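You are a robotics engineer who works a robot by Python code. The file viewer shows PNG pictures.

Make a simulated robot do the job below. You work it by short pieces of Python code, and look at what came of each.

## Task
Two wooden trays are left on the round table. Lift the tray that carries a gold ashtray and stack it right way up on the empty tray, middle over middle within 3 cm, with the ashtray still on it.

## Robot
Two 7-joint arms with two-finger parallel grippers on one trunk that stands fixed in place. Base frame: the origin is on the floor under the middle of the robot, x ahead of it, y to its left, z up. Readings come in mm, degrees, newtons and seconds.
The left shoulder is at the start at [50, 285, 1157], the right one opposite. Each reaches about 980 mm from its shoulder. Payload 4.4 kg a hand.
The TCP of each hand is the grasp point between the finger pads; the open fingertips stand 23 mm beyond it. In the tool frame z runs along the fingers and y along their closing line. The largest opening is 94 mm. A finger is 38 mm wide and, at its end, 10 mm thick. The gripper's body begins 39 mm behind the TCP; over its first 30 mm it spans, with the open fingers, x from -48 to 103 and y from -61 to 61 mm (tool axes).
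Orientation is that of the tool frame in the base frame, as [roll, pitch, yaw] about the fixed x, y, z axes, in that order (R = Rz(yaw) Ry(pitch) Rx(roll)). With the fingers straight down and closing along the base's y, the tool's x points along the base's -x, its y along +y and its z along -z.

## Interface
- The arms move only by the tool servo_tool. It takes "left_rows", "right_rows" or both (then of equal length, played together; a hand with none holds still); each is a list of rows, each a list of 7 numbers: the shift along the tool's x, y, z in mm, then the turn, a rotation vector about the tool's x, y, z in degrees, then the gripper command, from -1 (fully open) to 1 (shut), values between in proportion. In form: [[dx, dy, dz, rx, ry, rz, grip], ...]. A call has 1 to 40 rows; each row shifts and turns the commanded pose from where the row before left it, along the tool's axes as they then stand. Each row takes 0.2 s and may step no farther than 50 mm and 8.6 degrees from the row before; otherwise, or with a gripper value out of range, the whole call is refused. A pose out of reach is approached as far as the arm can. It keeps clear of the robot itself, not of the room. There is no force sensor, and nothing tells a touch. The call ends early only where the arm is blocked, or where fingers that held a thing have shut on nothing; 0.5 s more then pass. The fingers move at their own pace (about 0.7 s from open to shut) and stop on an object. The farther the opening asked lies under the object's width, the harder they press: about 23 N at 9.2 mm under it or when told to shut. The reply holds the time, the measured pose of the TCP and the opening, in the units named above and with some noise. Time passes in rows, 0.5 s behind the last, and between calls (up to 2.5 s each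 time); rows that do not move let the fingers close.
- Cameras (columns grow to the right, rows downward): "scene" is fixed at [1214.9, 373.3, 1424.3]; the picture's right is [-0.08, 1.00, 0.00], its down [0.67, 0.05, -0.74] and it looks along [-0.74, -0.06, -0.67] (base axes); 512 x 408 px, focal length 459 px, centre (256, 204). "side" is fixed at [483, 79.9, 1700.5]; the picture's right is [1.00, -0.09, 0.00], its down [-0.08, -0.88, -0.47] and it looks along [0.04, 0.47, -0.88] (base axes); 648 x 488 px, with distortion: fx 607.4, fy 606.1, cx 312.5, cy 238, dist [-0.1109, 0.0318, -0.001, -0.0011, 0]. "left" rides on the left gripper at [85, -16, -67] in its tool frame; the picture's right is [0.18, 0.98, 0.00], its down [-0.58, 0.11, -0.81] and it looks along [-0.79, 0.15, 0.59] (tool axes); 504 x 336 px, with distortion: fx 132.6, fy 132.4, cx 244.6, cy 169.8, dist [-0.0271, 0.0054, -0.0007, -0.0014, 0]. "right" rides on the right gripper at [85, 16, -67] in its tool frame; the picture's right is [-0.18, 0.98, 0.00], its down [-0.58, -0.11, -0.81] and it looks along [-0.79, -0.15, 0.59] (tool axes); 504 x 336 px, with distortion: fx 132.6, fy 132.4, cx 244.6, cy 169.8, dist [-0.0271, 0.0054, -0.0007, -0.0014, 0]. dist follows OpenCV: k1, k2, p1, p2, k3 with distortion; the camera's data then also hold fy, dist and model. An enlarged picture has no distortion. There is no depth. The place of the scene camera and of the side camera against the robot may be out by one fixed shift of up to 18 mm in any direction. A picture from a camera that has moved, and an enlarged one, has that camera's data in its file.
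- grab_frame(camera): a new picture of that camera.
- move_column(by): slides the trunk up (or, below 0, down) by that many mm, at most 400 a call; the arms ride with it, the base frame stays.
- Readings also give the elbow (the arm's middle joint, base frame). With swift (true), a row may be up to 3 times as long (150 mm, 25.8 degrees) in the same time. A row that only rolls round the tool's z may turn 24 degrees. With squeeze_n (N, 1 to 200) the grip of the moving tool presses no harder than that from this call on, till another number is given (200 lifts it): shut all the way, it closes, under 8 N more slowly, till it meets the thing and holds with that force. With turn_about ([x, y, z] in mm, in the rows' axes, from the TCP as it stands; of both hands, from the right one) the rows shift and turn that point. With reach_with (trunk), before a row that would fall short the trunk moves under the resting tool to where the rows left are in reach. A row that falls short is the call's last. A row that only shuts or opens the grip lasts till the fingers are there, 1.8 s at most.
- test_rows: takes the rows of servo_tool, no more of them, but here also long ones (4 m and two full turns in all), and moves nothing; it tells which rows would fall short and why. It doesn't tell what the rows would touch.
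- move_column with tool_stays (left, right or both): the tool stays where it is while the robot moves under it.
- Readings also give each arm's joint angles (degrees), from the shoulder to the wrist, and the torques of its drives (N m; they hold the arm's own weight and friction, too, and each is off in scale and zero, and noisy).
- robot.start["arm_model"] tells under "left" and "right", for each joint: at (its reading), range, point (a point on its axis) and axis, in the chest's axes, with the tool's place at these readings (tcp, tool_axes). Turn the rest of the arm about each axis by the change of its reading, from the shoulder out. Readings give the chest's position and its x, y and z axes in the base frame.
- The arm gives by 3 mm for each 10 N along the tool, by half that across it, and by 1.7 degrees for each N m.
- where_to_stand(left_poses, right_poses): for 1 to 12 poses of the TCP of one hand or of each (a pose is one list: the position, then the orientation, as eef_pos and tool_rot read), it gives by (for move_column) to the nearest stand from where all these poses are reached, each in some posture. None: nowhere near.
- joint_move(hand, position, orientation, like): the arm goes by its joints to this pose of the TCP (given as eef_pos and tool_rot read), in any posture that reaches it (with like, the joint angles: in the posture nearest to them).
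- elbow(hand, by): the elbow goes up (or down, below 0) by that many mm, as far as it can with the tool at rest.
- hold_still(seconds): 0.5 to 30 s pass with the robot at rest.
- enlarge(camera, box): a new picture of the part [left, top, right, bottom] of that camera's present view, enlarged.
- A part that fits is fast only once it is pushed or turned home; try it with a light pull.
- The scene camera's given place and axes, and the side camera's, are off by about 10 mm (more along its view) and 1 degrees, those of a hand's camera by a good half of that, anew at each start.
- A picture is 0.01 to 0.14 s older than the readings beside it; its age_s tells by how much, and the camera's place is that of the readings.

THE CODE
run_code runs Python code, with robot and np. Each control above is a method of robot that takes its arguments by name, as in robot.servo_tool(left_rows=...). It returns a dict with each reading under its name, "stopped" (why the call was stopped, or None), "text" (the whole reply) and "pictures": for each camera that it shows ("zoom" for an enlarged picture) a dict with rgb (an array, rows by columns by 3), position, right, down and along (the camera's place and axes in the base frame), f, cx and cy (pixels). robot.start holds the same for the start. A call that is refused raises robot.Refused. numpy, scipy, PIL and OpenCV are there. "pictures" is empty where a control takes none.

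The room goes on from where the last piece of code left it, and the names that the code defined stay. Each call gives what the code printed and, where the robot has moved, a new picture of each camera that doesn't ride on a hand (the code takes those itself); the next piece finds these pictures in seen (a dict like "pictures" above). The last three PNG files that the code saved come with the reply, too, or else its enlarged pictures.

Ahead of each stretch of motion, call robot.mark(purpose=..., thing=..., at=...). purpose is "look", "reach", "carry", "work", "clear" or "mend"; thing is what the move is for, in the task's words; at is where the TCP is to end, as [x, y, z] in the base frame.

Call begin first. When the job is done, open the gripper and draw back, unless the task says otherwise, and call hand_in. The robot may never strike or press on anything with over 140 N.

Request:
begin()

```text
The code runs in /workdir/runs/start0.
t: 0.0
left_eef_pos: [361.1, 524.7, 1049.6]
left_tool_rot: [179.9, 0.0, -179.9]
left_grip_width: 93.9
left_joint angles: [-13.7, 72.9, 33.6, 127.8, 88.0, -115.2, 30.3]
left_joint torques: [8.26, 26.01, 4.92, 0.51, -0.21, -0.16, 0.02]
left_elbow: [38.2, 690.7, 1042.7]
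right_eef_pos: [588.6, 42.8, 1065.5]
right_tool_rot: [-179.9, 0.0, -179.9]
right_grip_width: 94.0
right_joint angles: [92.2, 9.7, -83.0, 84.5, -88.6, 97.5, -104.9]
right_joint torques: [25.36, 0.57, 10.75, -0.05, -0.2, -0.03, 0.1]
right_elbow: [464.7, -337.0, 1174.6]
trunk travel left (down, up): [-236.0, 327.0]
chest position: [0.4, 0.8, 1157.6]
chest axes: [[1.0, 0.0004, 0.0], [-0.0004, 1.0, 0.0], [0.0, 0.0, 1.0]]
at 0 s; pictures: scene, side
```

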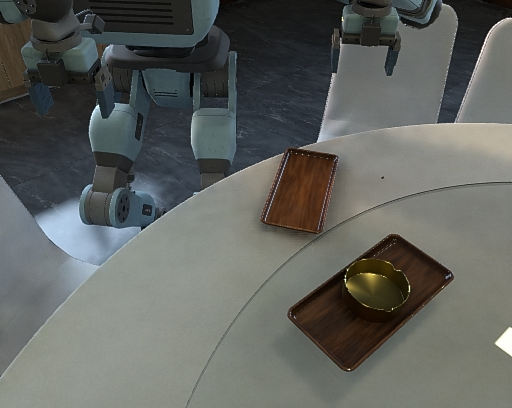

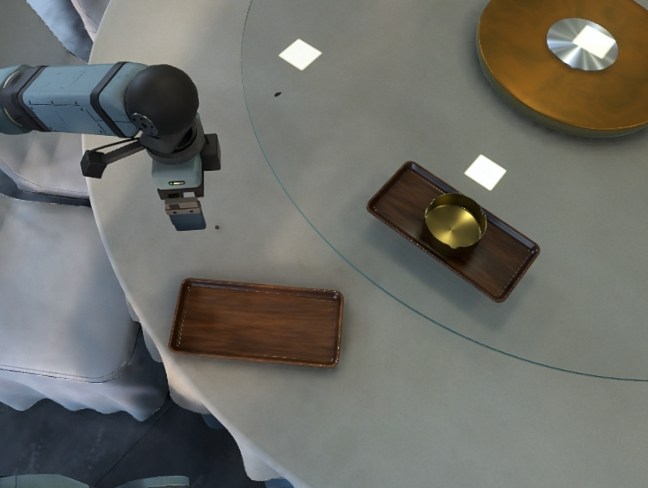

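```python
from PIL import Image
s=robot.start
print(s.keys())
print(s['arm_model'])
for k,v in s['pictures'].items():
    print(k,{a:b for a,b in v.items() if a!='rgb'})
z1=robot.enlarge(camera='scene',box=[270,220,470,380])
z2=robot.enlarge(camera='side',box=[350,145,560,315])
z3=robot.enlarge(camera='side',box=[150,255,360,395])
for z in (z1,z2,z3):
    v=z['pictures']['zoom']; print(v['rgb'].shape,{a:b for a,b in v.items() if a!='rgb'})
```

```text
dict_keys(['stopped', 'text', 't', 'left_eef_pos', 'left_tool_rot', 'left_grip_width', 'left_joint angles', 'left_joint torques', 'left_elbow', 'right_eef_pos', 'right_tool_rot', 'right_grip_width', 'right_joint angles', 'right_joint torques', 'right_elbow', 'trunk travel left (down, up)', 'chest position', 'chest axes', 'pictures', 'arm_model'])
{'left': {'at': [-13.7, 72.88, 33.59, 127.79, 87.97, -115.17, 30.34], 'range': [[-66.0, 170.0], [-23.0, 147.0], [-147.0, 147.0], [2.0, 144.0], [-164.0, 164.0], [-115.0, 115.0], [-172.0, 172.0]], 'point': [[50.0, 209.4, 0.0], [50.0, 285.0, 0.0], [41.2, 405.4, -36.0], [39.4, 689.7, -113.8], [149.8, 648.3, -60.0], [362.3, 524.0, 55.7], [362.3, 524.0, 0.7]], 'axis': [[0.0, -1.0, 0.0], [0.9715, 0.0, -0.2369], [0.0697, -0.9557, 0.2859], [0.349, -0.2452, -0.9045], [-0.7813, 0.4569, -0.4253], [-0.5049, -0.8632, 0.0], [0.0, 0.0, 1.0]], 'slides': [False, False, False, False, False, False, False], 'tcp': [362.3, 524.0, -106.3], 'tool_axes': [[-1.0, -0.0003, 0.0], [-0.0003, 1.0, 0.0], [0.0, 0.0, -1.0]]}, 'right': {'at': [92.15, 9.68, -83.02, 84.53, -88.58, 97.52, -104.9], 'range': [[-66.0, 170.0], [-23.0, 147.0], [-147.0, 147.0], [2.0, 144.0], [-164.0, 164.0], [-115.0, 115.0], [-172.0, 172.0]], 'point': [[50.0, -209.4, 0.0], [50.0, -285.0, 0.0], [174.1, -306.2, 4.7], [467.0, -336.1, 18.1], [519.0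, -218.6, 35.3], [588.4, 41.9, 70.8], [588.4, 41.9, 15.8]], 'axis': [[0.0, -1.0, 0.0], [0.0375, 0.0, -0.9993], [0.9851, -0.1682, 0.037], [-0.0577, -0.1198, 0.9911], [0.2554, 0.958, 0.1306], [-0.9662, 0.2576, -0.0001], [0.0, -0.0002, -1.0]], 'slides': [False, False, False, False, False, False, False], 'tcp': [588.4, 41.9, -91.2], 'tool_axes': [[-1.0, 0.0005, 0.0], [0.0005, 1.0, -0.0002], [0.0, -0.0002, -1.0]]}}
scene {'position': array([1214.9,  373.3, 1424.3]), 'right': array([-0.0759,  0.9971,  0.    ]), 'down': array([ 0.6681,  0.0509, -0.7423]), 'along': array([-0.7402, -0.0564, -0.67  ]), 'f': 459.0, 'cx': 256.0, 'cy': 204.0, 'age_s': 0.048}
right {'position': array([ 502.7,   56.8, 1133.3]), 'right': array([ 1.834e-01,  9.831e-01, -9.000e-04]), 'down': array([ 0.5816, -0.1077,  0.8063]), 'along': array([ 0.7926, -0.1484, -0.5915]), 'f': 132.6, 'cx': 244.6, 'cy': 169.8, 'fy': 132.4, 'dist': array([-0.0271,  0.0054, -0.0007, -0.0014,  0.    ]), 'model': 'radial', 'age_s': 0.049}
left {'position': array([ 279.2,  506.5, 1118.2]), 'right': array([-1.850e-01,  9.828e-01, -1.000e-04]), 'down': array([0.5812, 0.1096, 0.8064]), 'along': array([ 0.7924,  0.1491, -0.5914]), 'f': 132.6, 'cx': 244.6, 'cy': 169.8, 'fy': 132.4, 'dist': array([-0.0271,  0.0054, -0.0007, -0.0014,  0.    ]), 'model': 'radial', 'age_s': 0.048}
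side {'position': array([ 483. ,   79.9, 1700.5]), 'right': array([ 0.9955, -0.0946,  0.    ]), 'down': array([-0.0836, -0.8789, -0.4696]), 'along': array([ 0.0444,  0.4675, -0.8829]), 'f': 607.4, 'cx': 312.5, 'cy': 238.0, 'fy': 606.1, 'dist': array([-0.1109,  0.0318, -0.001 , -0.0011,  0.    ]), 'model': 'radial', 'age_s': 0.043}
(408, 512, 3) {'position': array([1214.9,  373.3, 1424.3]), 'right': array([-0.0759,  0.9971,  0.    ]), 'down': array([ 0.6681,  0.0509, -0.7423]), 'along': array([-0.7402, -0.0564, -0.67  ]), 'f': 1170.5, 'cx': -34.7, 'cy': -40.8, 'age_s': 0.048}
(488, 648, 3) {'position': array([ 483. ,   79.9, 1700.5]), 'right': array([ 0.9955, -0.0946,  0.    ]), 'down': array([-0.0836, -0.8789, -0.4696]), 'along': array([ 0.0444,  0.4675, -0.8829]), 'f': 1701.4, 'cx': -83.0, 'cy': 266.3, 'age_s': 0.043}
(488, 648, 3) {'position': array([ 483. ,   79.9, 1700.5]), 'right': array([ 0.9955, -0.0946,  0.    ]), 'down': array([-0.0836, -0.8789, -0.4696]), 'along': array([ 0.0444,  0.4675, -0.8829]), 'f': 1848.5, 'cx': 501.9, 'cy': -25.5, 'age_s': 0.043}
at 0 s; pictures: 002_zoom.png, 003_zoom.png, 004_zoom.png
```

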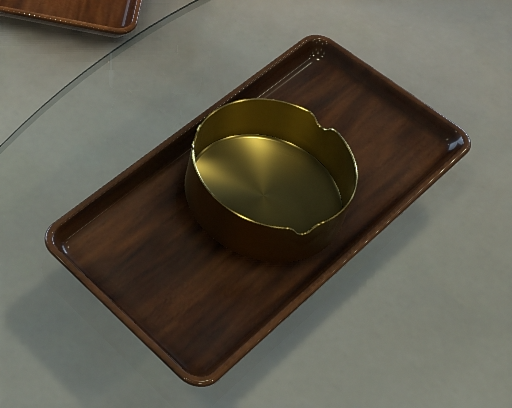

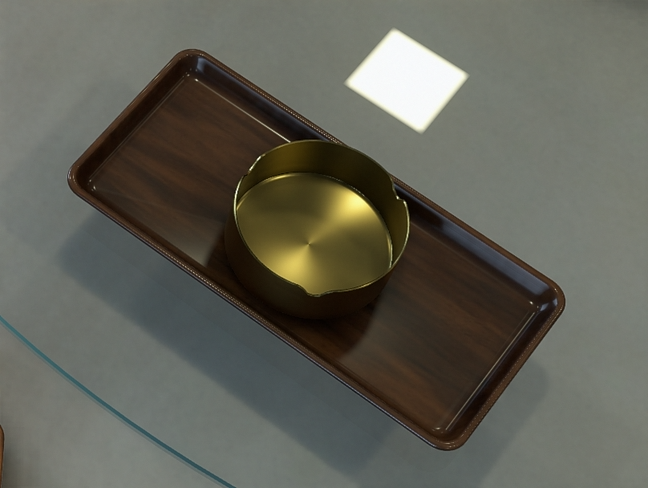

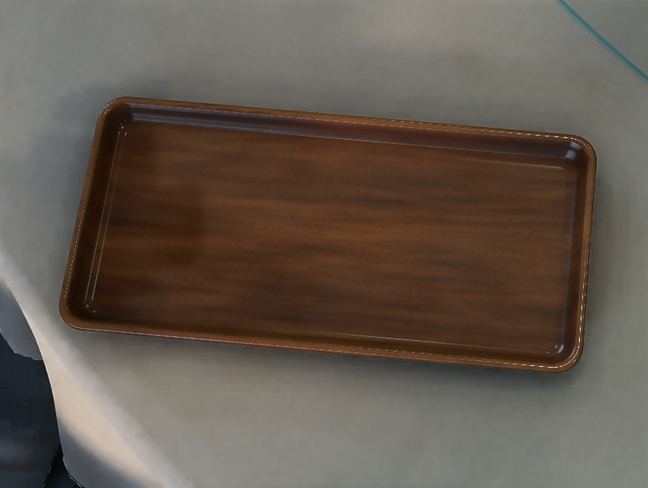

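```python
z4=robot.enlarge(camera='scene',box=[235,135,375,247])
L=robot.grab_frame(camera='left'); R=robot.grab_frame(camera='right')
Image.fromarray(L['pictures']['left']['rgb']).resize((1008,672),Image.LANCZOS).save('l.png')
Image.fromarray(R['pictures']['right']['rgb']).resize((1008,672),Image.LANCZOS).save('r.png')
Image.fromarray(z4['pictures']['zoom']['rgb']).resize((1024,816),Image.LANCZOS).save('z4.png')
print({a:b for a,b in z4['pictures']['zoom'].items() if a!='rgb'})
```

```text
{'position': array([1214.9,  373.3, 1424.3]), 'right': array([-0.0759,  0.9971,  0.    ]), 'down': array([ 0.6681,  0.0509, -0.7423]), 'along': array([-0.7402, -0.0564, -0.67  ]), 'f': 1672.1, 'cx': 77.5, 'cy': 251.4, 'age_s': 0.048}
at 0 s; pictures: l.png, r.png, z4.png
```

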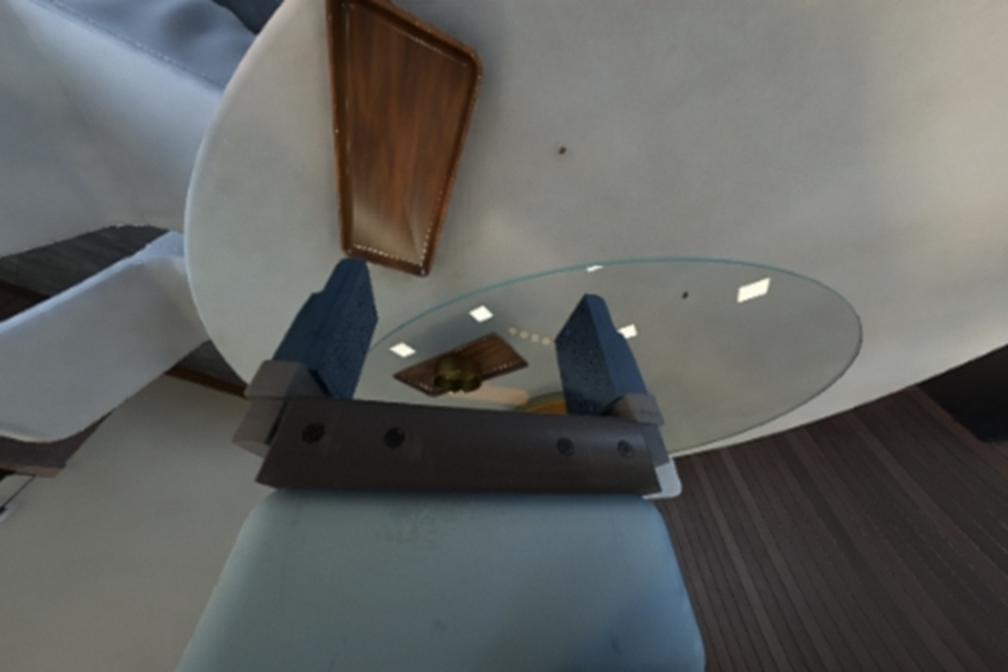

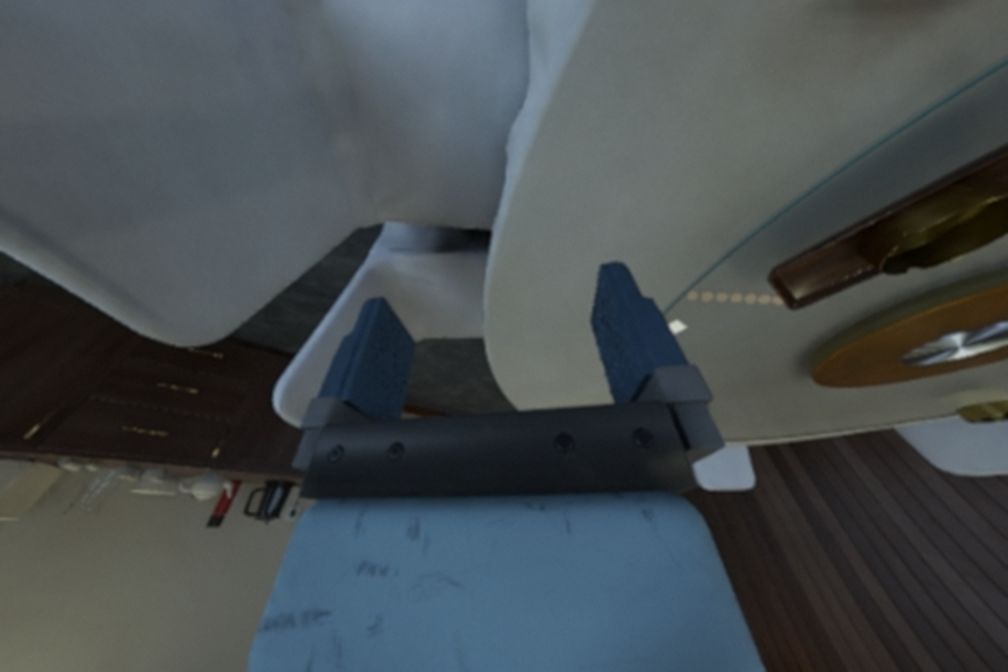

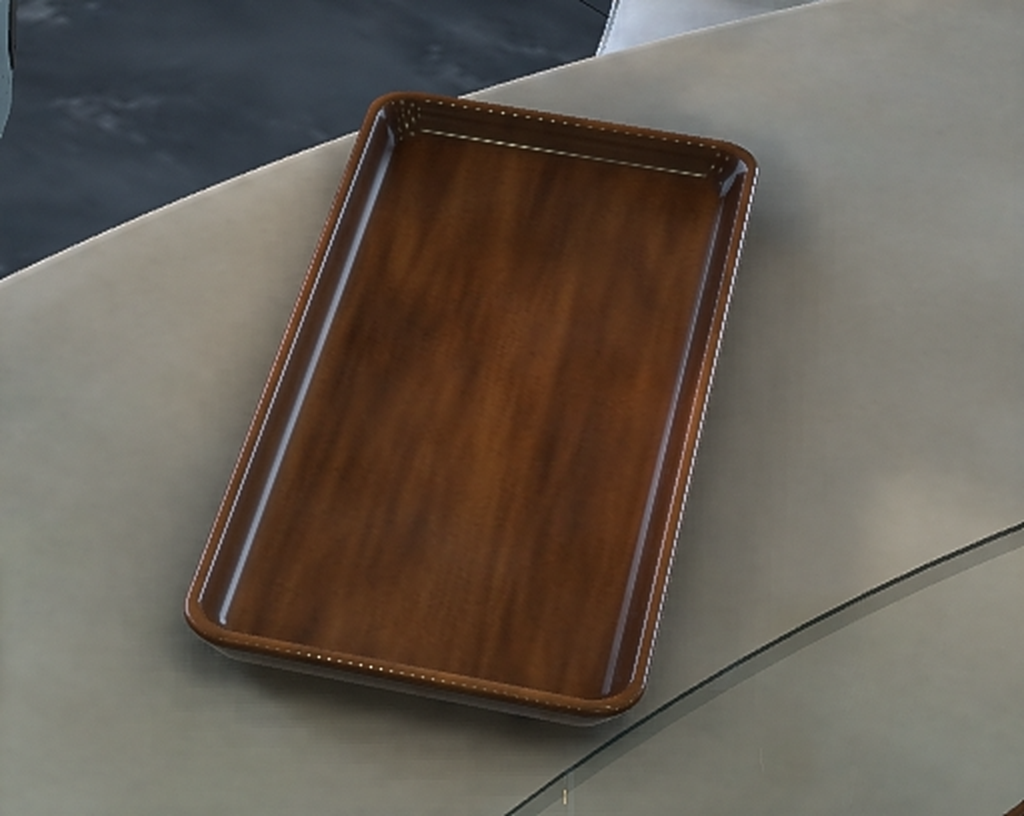

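```python
import cv2
from scipy.spatial.transform import Rotation as Rot
from scipy.optimize import least_squares
np.set_printoptions(precision=1,suppress=True)
def ray(c,u,v):
    fy=c.get('fy',c['f'])
    if 'dist' in c:
        K=np.array([[c['f'],0,c['cx']],[0,fy,c['cy']],[0,0,1]])
        x,y=cv2.undistortPointsIter(np.array([[[u,v]]],float),K,np.array(c['dist']),None,None,(3,50,1e-9))[0,0]
    else: x,y=(u-c['cx'])/c['f'],(v-c['cy'])/fy
    d=c['along']+x*c['right']+y*c['down']
    return np.array(c['position']),d/np.linalg.norm(d)
def proj(c,P):
    P=np.atleast_2d(P)-c['position']
    x=P@c['right'];y=P@c['down'];z=P@c['along']
    x=x/z;y=y/z
    if 'dist' in c:
        k1,k2,p1,p2,k3=c['dist'];r=x*x+y*y
        g=1+k1*r+k2*r*r+k3*r**3
        x,y=x*g+2*p1*x*y+p2*(r+2*x*x),y*g+p1*(r+2*y*y)+2*p2*x*y
    return np.c_[c['f']*x+c['cx'],c.get('fy',c['f'])*y+c['cy']]
def tri(*rs):
    A=np.zeros((3,3));b=np.zeros(3)
    for o,d in rs:
        M=np.eye(3)-np.outer(d,d);A+=M;b+=M@o
    p=np.linalg.solve(A,b)
    return p,[round(float(np.linalg.norm(np.cross(p-o,d))),1) for o,d in rs]
def onz(r,z):
    o,d=r;return o+d*(z-o[2])/d[2]
Z1,Z2,Z3,Z4=[z['pictures']['zoom'] for z in (z1,z2,z3,z4)]
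# loaded: scene (46,240)-> right-near(-y) ; 
pairs=[((318,36),(190,49)),((470,141),(563,297)),((203,385),(450,448)),((46,240),(69,180))]
print('order test')
sc=[(318,36),(470,141),(203,385),(46,240)]
sd=[(69,180),(190,49),(563,297),(450,448)]
for a,b in zip(sc,sd):
    print(tri(ray(Z1,*a),ray(Z2,*b)))
print('empty')
sc=[(380/2,97/2),(752/2,152/2),(632/2,710/2),(190/2,625/2)]
sd=[(65,322),(110,100),(590,141),(576,367)]
for a,b in zip(sc,sd):
    print(tri(ray(Z4,*a),ray(Z3,*b)))
S=s['pictures']
print('spot',tri(ray(S['scene'],382.5,177.5),ray(S['side'],217,227.5),ray(L['pictures']['left'],281,75)))
print('spot',tri(ray(S['scene'],382.5,177.5),ray(S['side'],217,227.5)))
```

```text
order test
(array([622.1, 581.3, 835.3]), [5.1, 5.1])
(array([709. , 666.3, 835. ]), [6.2, 6.2])
(array([892.1, 479.9, 835. ]), [3.5, 3.5])
(array([806.2, 394.5, 834.9]), [4.5, 4.5])
empty
(array([288.2, 383.2, 776.8]), [5.4, 5.4])
(array([310.7, 505.6, 777.6]), [5.5, 5.5])
(array([568.4, 458.7, 775. ]), [4.9, 4.9])
(array([546.8, 336.2, 776.5]), [4.3, 4.3])
spot (array([370.2, 606.1, 767.4]), [7.3, 6.7, 4.7])
spot (array([365.3, 607.1, 761.8]), [6.0, 6.0])
at 0 s; pictures: none, as the robot has not moved
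```

```python
def zoom(cam,box,name,k=2):
    z=robot.enlarge(camera=cam,box=box)['pictures']['zoom']
    h,w=z['rgb'].shape[:2]
    im=Image.fromarray(z['rgb']).resize((w*k,h*k),Image.LANCZOS)
    c=dict(z);c['rgb']=np.array(im);c['f']=z['f']*k;c['cx']=(z['cx']+.5)*k-.5;c['cy']=(z['cy']+.5)*k-.5
    if name:
        g=(255*(np.array(im)/255.)**0.65).astype(np.uint8)
        Image.fromarray(g).save(name)
    return c
A1=zoom('scene',[330,250,420,322],'a1.png')
A2=zoom('side',[402,182,510,263],'a2.png')
F1=zoom('side',[130,160,238,241],'f1.png')
```

```text
at 0 s; pictures: a1.png, a2.png, f1.png
```

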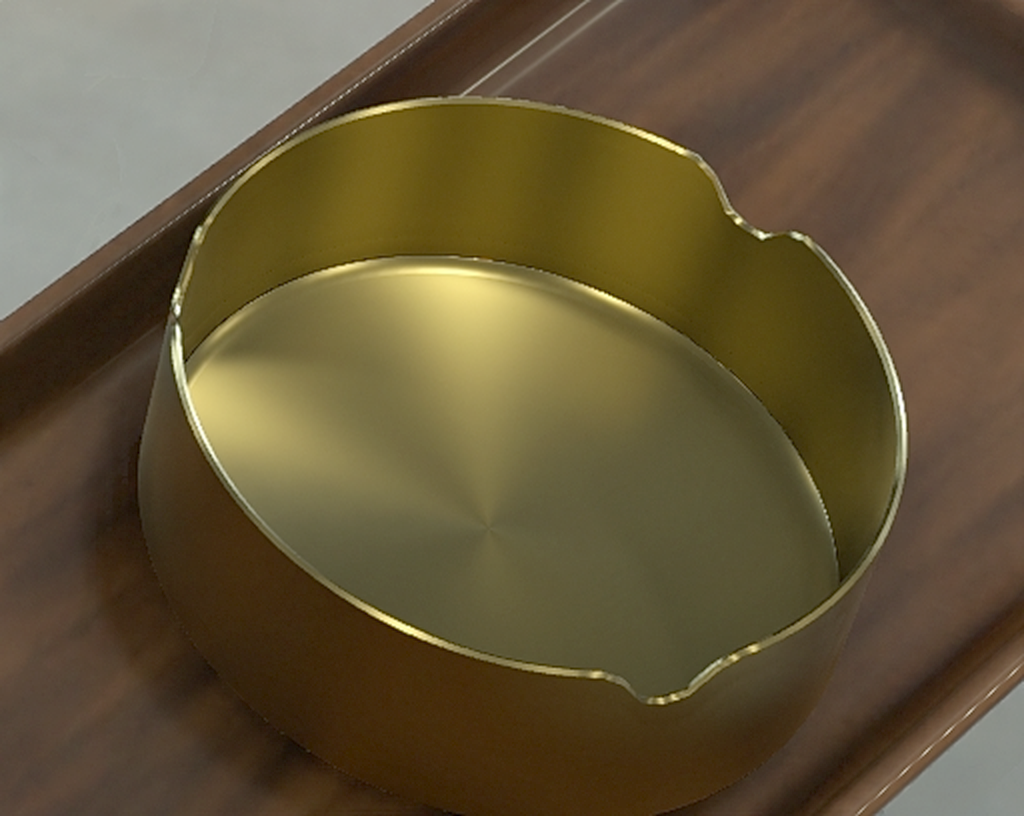

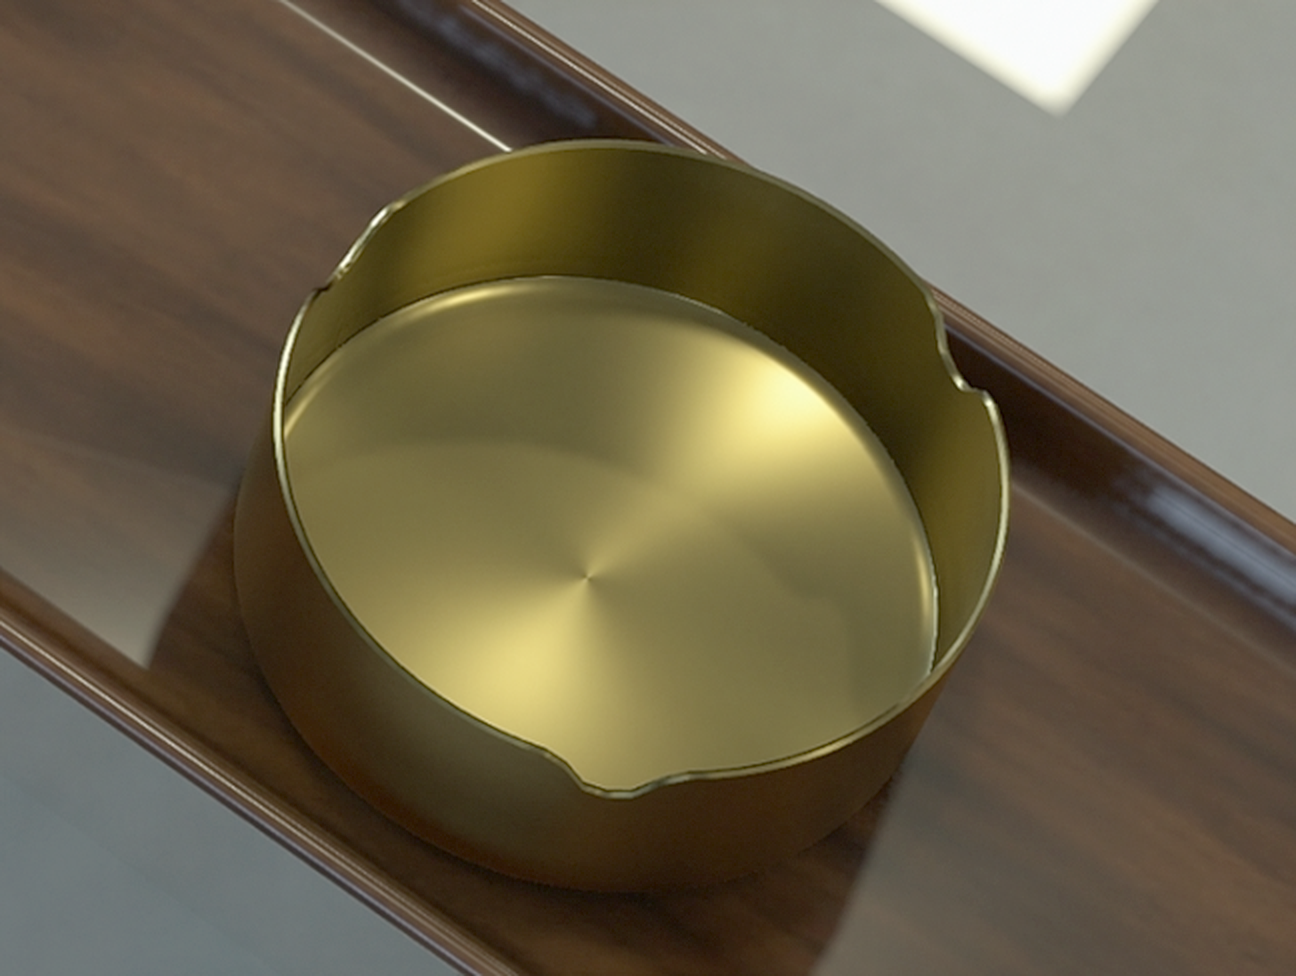

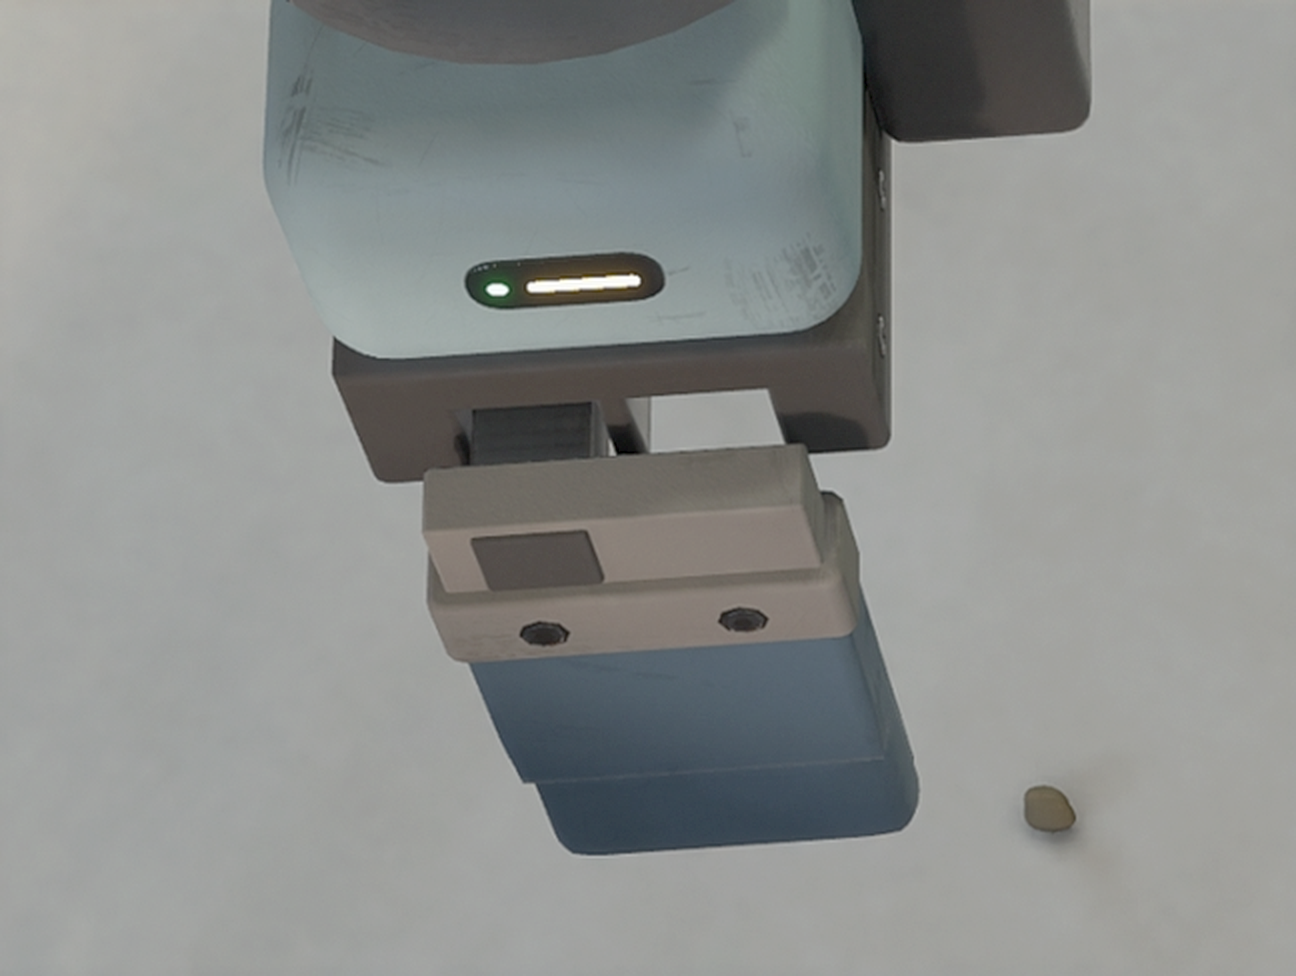

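```python
F2=zoom('scene',[320,15,410,87],'f2.png')
F3=zoom('scene',[15,45,125,133],'f3.png')
F4=zoom('left',[110,100,350,260],'f4.png')
```

```text
at 0 s; pictures: f2.png, f3.png, f4.png
```

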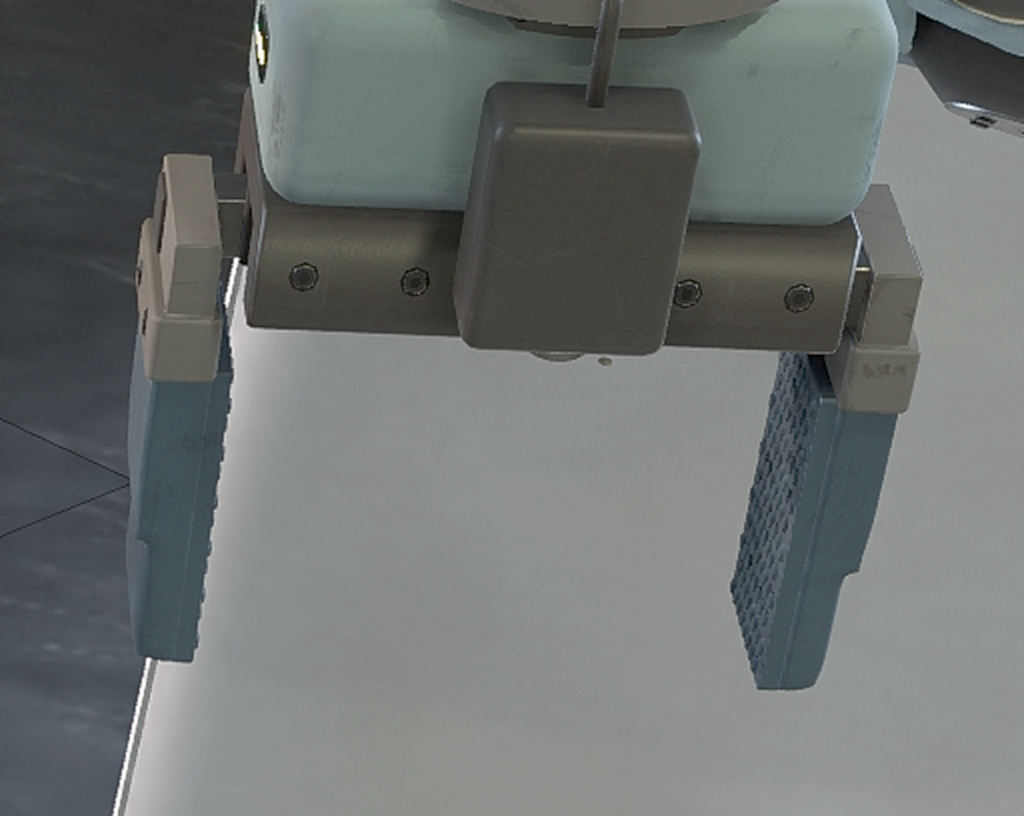

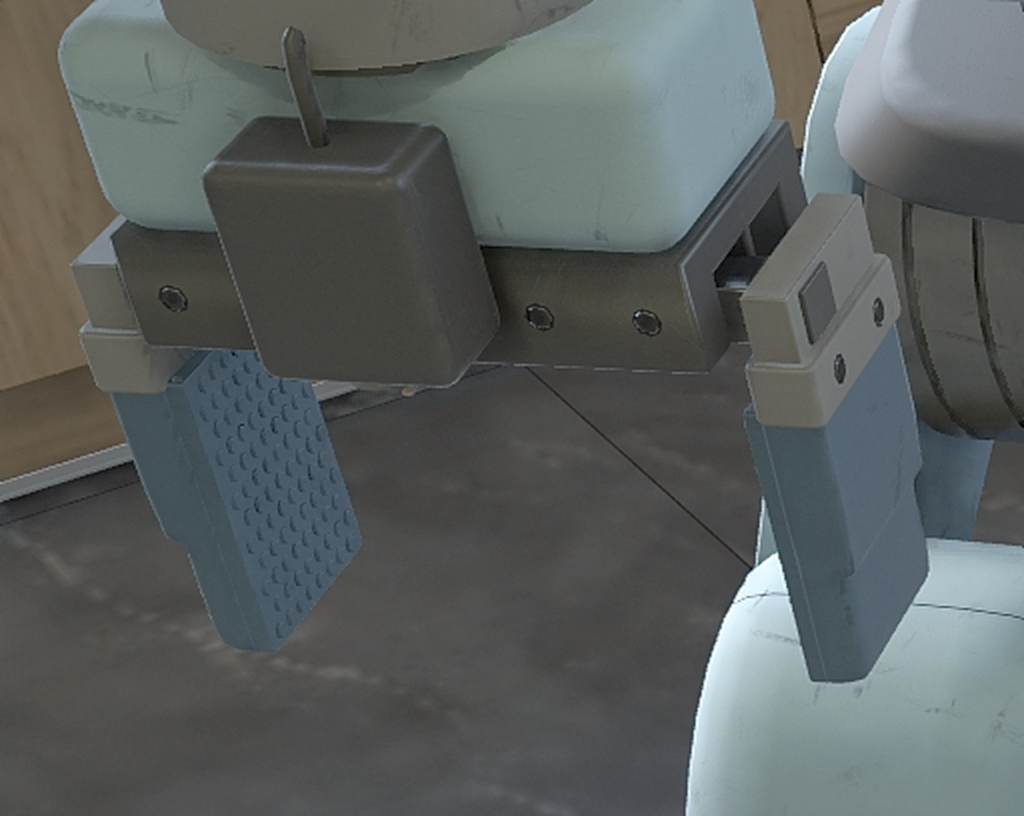

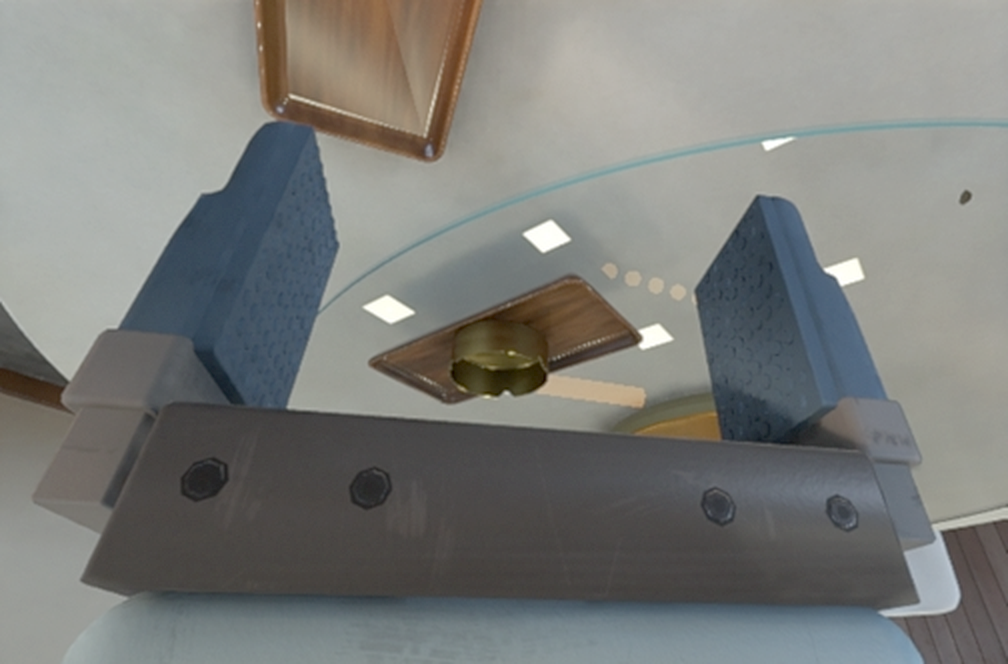

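```python
B1=zoom('scene',[280,295,380,375],'b1.png')
B2=zoom('scene',[365,228,465,308],'b2.png')
B3=zoom('left',[190,155,274,211],'b3.png')
```

```text
at 0 s; pictures: b1.png, b2.png, b3.png
```

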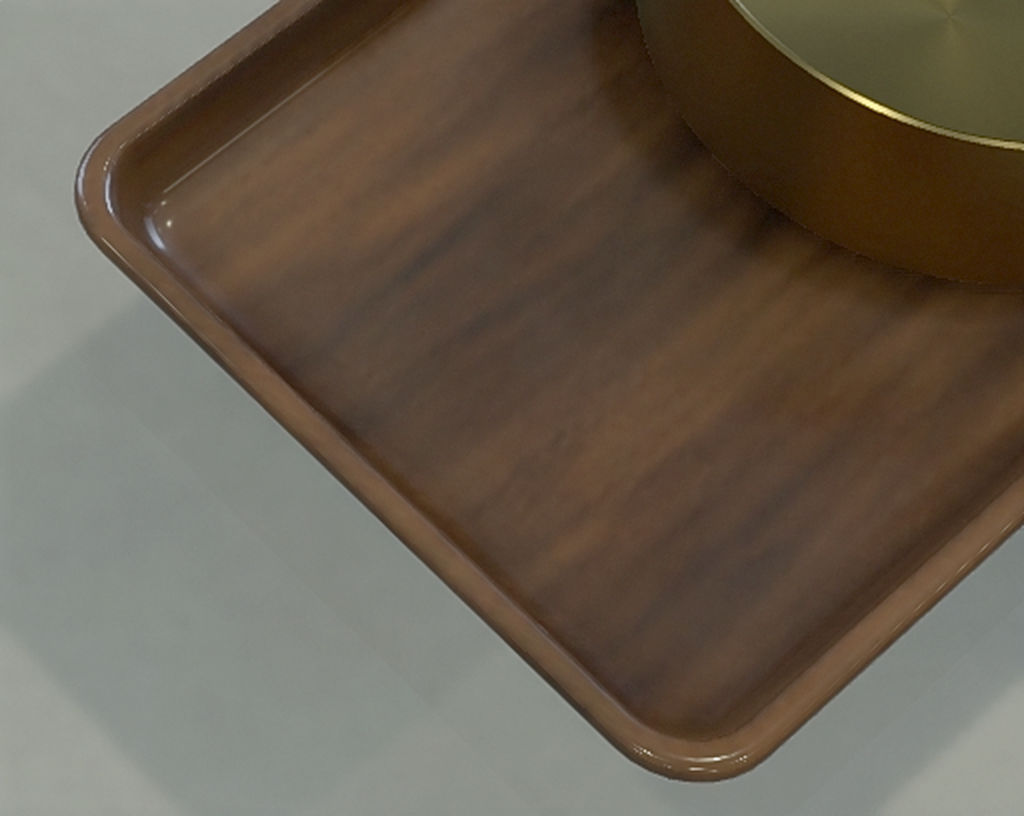

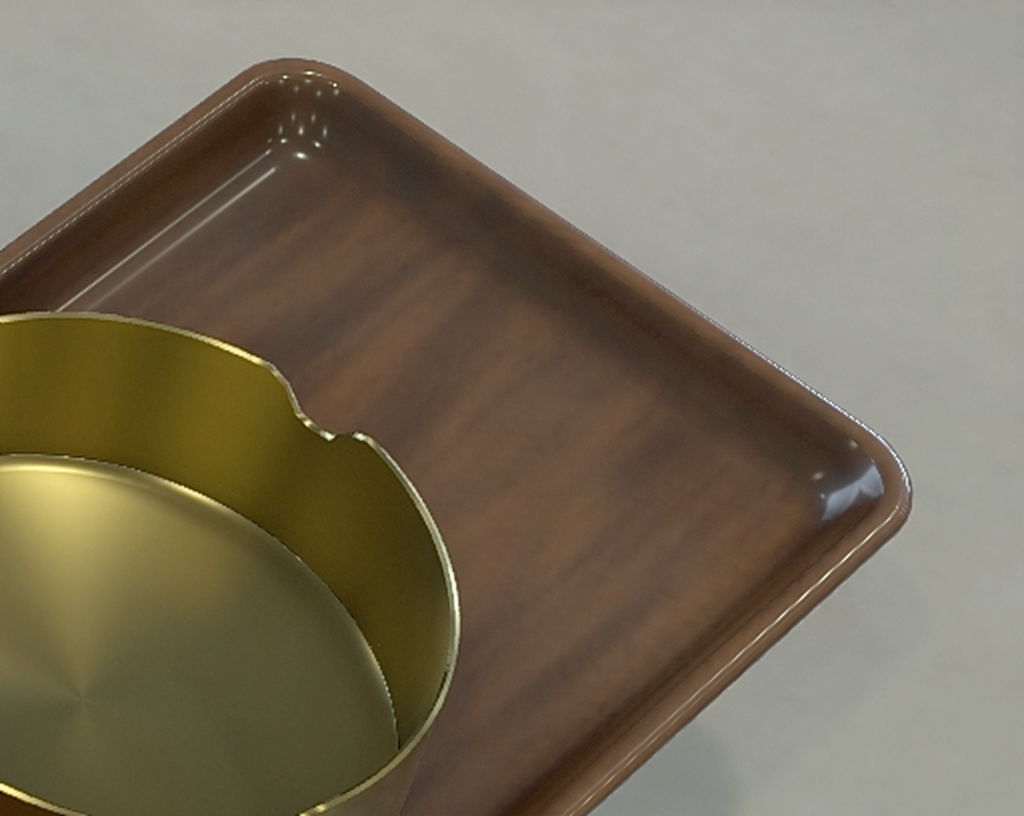

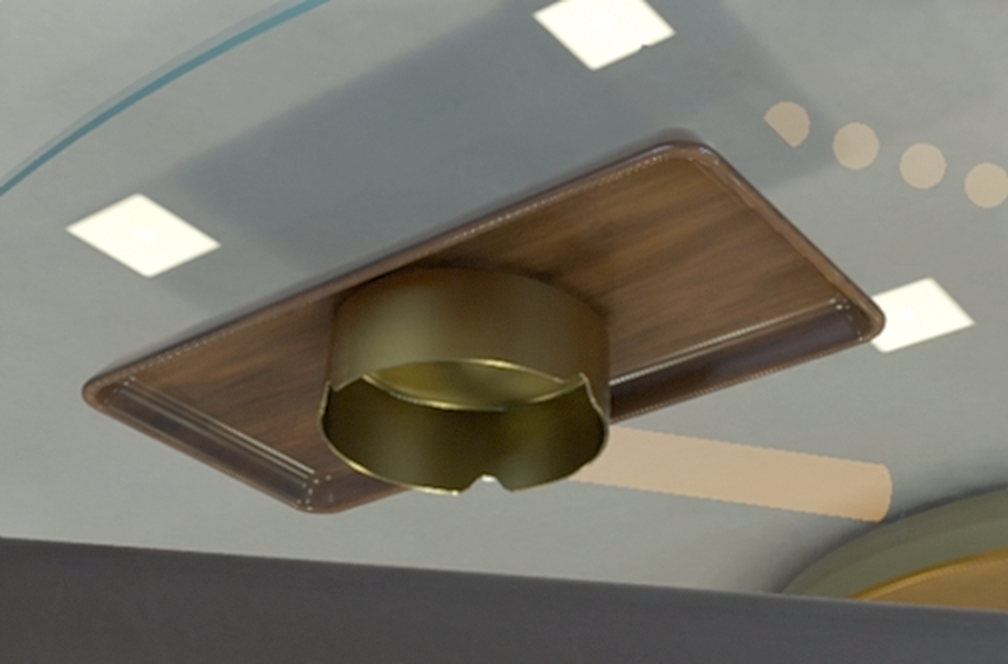

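```python
B4=zoom('side',[358,152,466,233],'b4.png')
B5=zoom('side',[445,228,553,309],'b5.png')
B6=zoom('right',[378,70,504,160],'b6.png')
```

```text
at 0 s; pictures: b4.png, b5.png, b6.png
```

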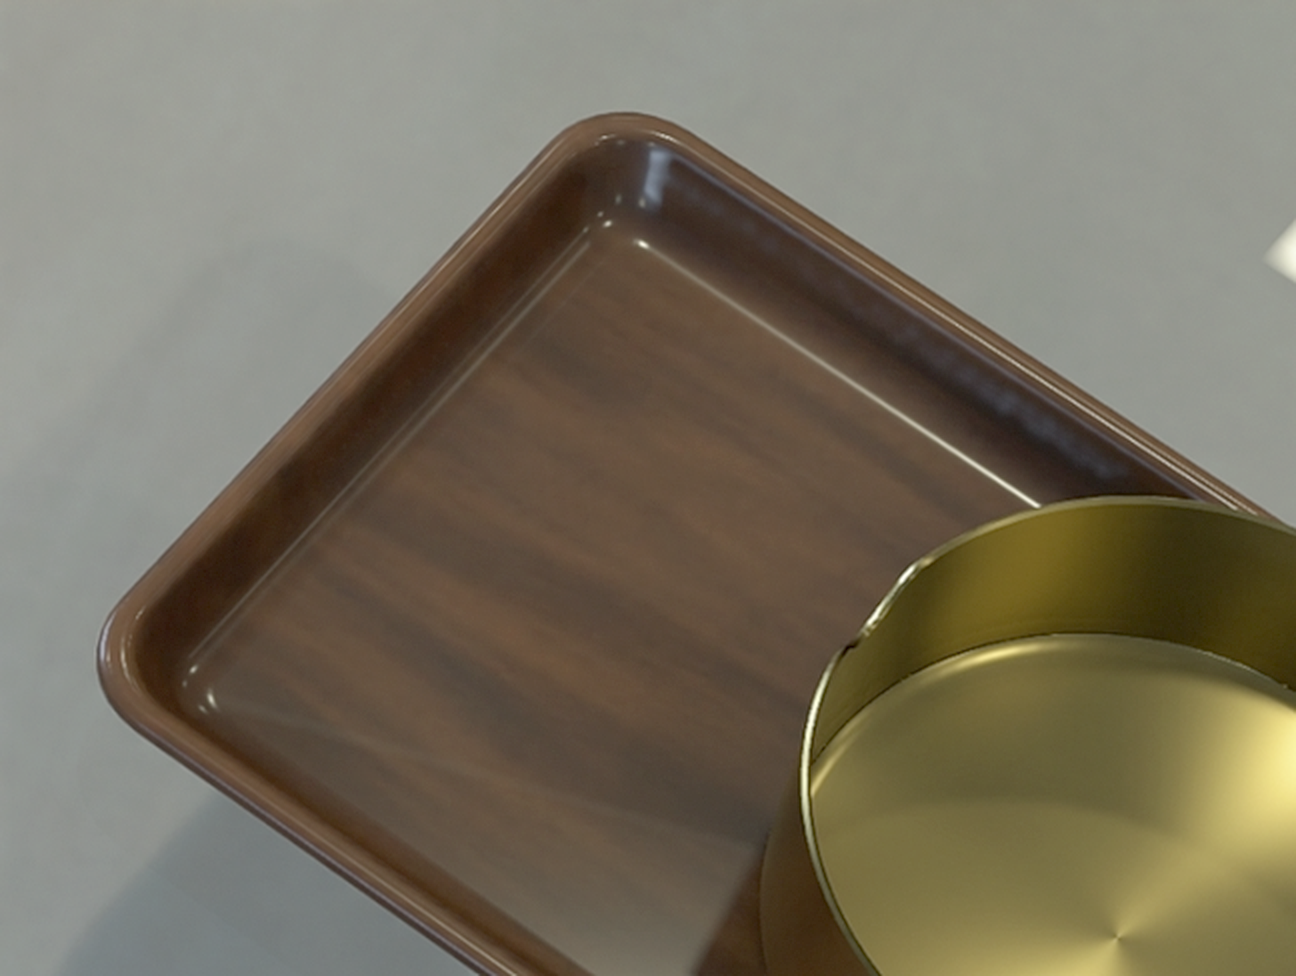

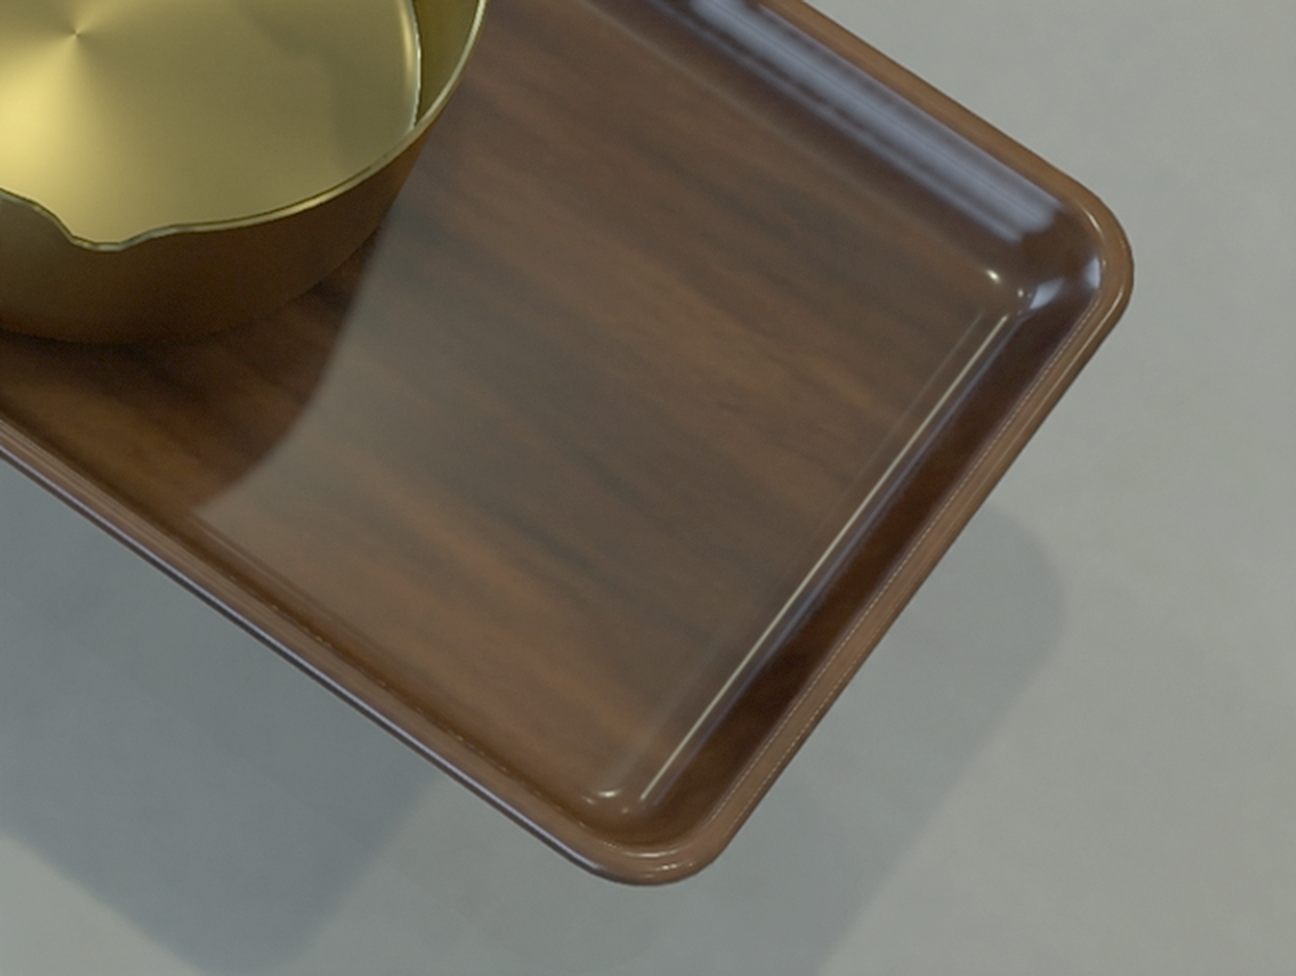

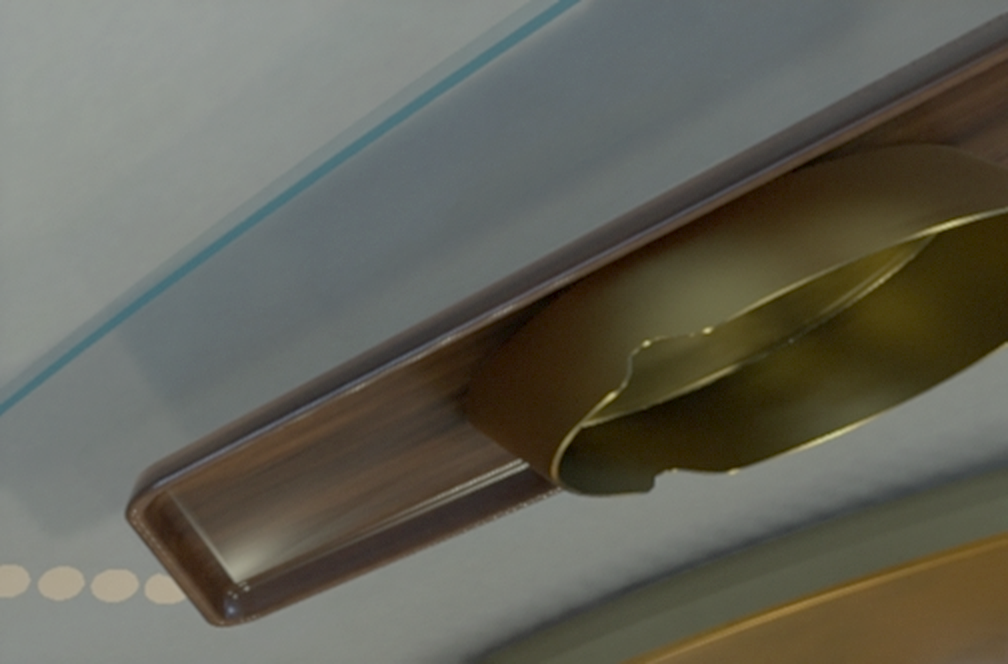

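```python
C1=zoom('side',[155,270,275,360],'c1.png')
C2=zoom('side',[240,282,360,372],'c2.png')
C3=zoom('left',[120,0,330,140],'c3.png')
C4=zoom('scene',[340,145,425,213],None)
C5=zoom('side',[225,55,333,136],None)
def blob(c,u,v,r=40):
    g=c['rgb'].astype(float).mean(2)
    u=int(u);v=int(v)
    p=g[v-r:v+r,u-r:u+r];m=p<(np.median(p)+p.min())/2
    yy,xx=np.nonzero(m);return xx.mean()+u-r,yy.mean()+v-r,m.sum()
def xfer(c0,u,v,c1):
    o,d=ray(c0,u,v);return proj(c1,o+1000*d)[0]
print(blob(C4,*xfer(S['scene'],382.5,177.5,C4)),blob(C5,*xfer(S['side'],278,94,C5),70),blob(F1,1048,808,60),blob(F4,965,197,20))
```

```text
(np.float64(513.9272030651341), np.float64(393.93869731800766), np.int64(783)) (np.float64(632.7938755350675), np.float64(476.84260783668094), np.int64(3037)) (np.float64(1049.3111839026674), np.float64(812.200280767431), np.int64(2137)) (np.float64(965.0990990990991), np.float64(196.84684684684686), np.int64(111))
at 0 s; pictures: c1.png, c2.png, c3.png
```

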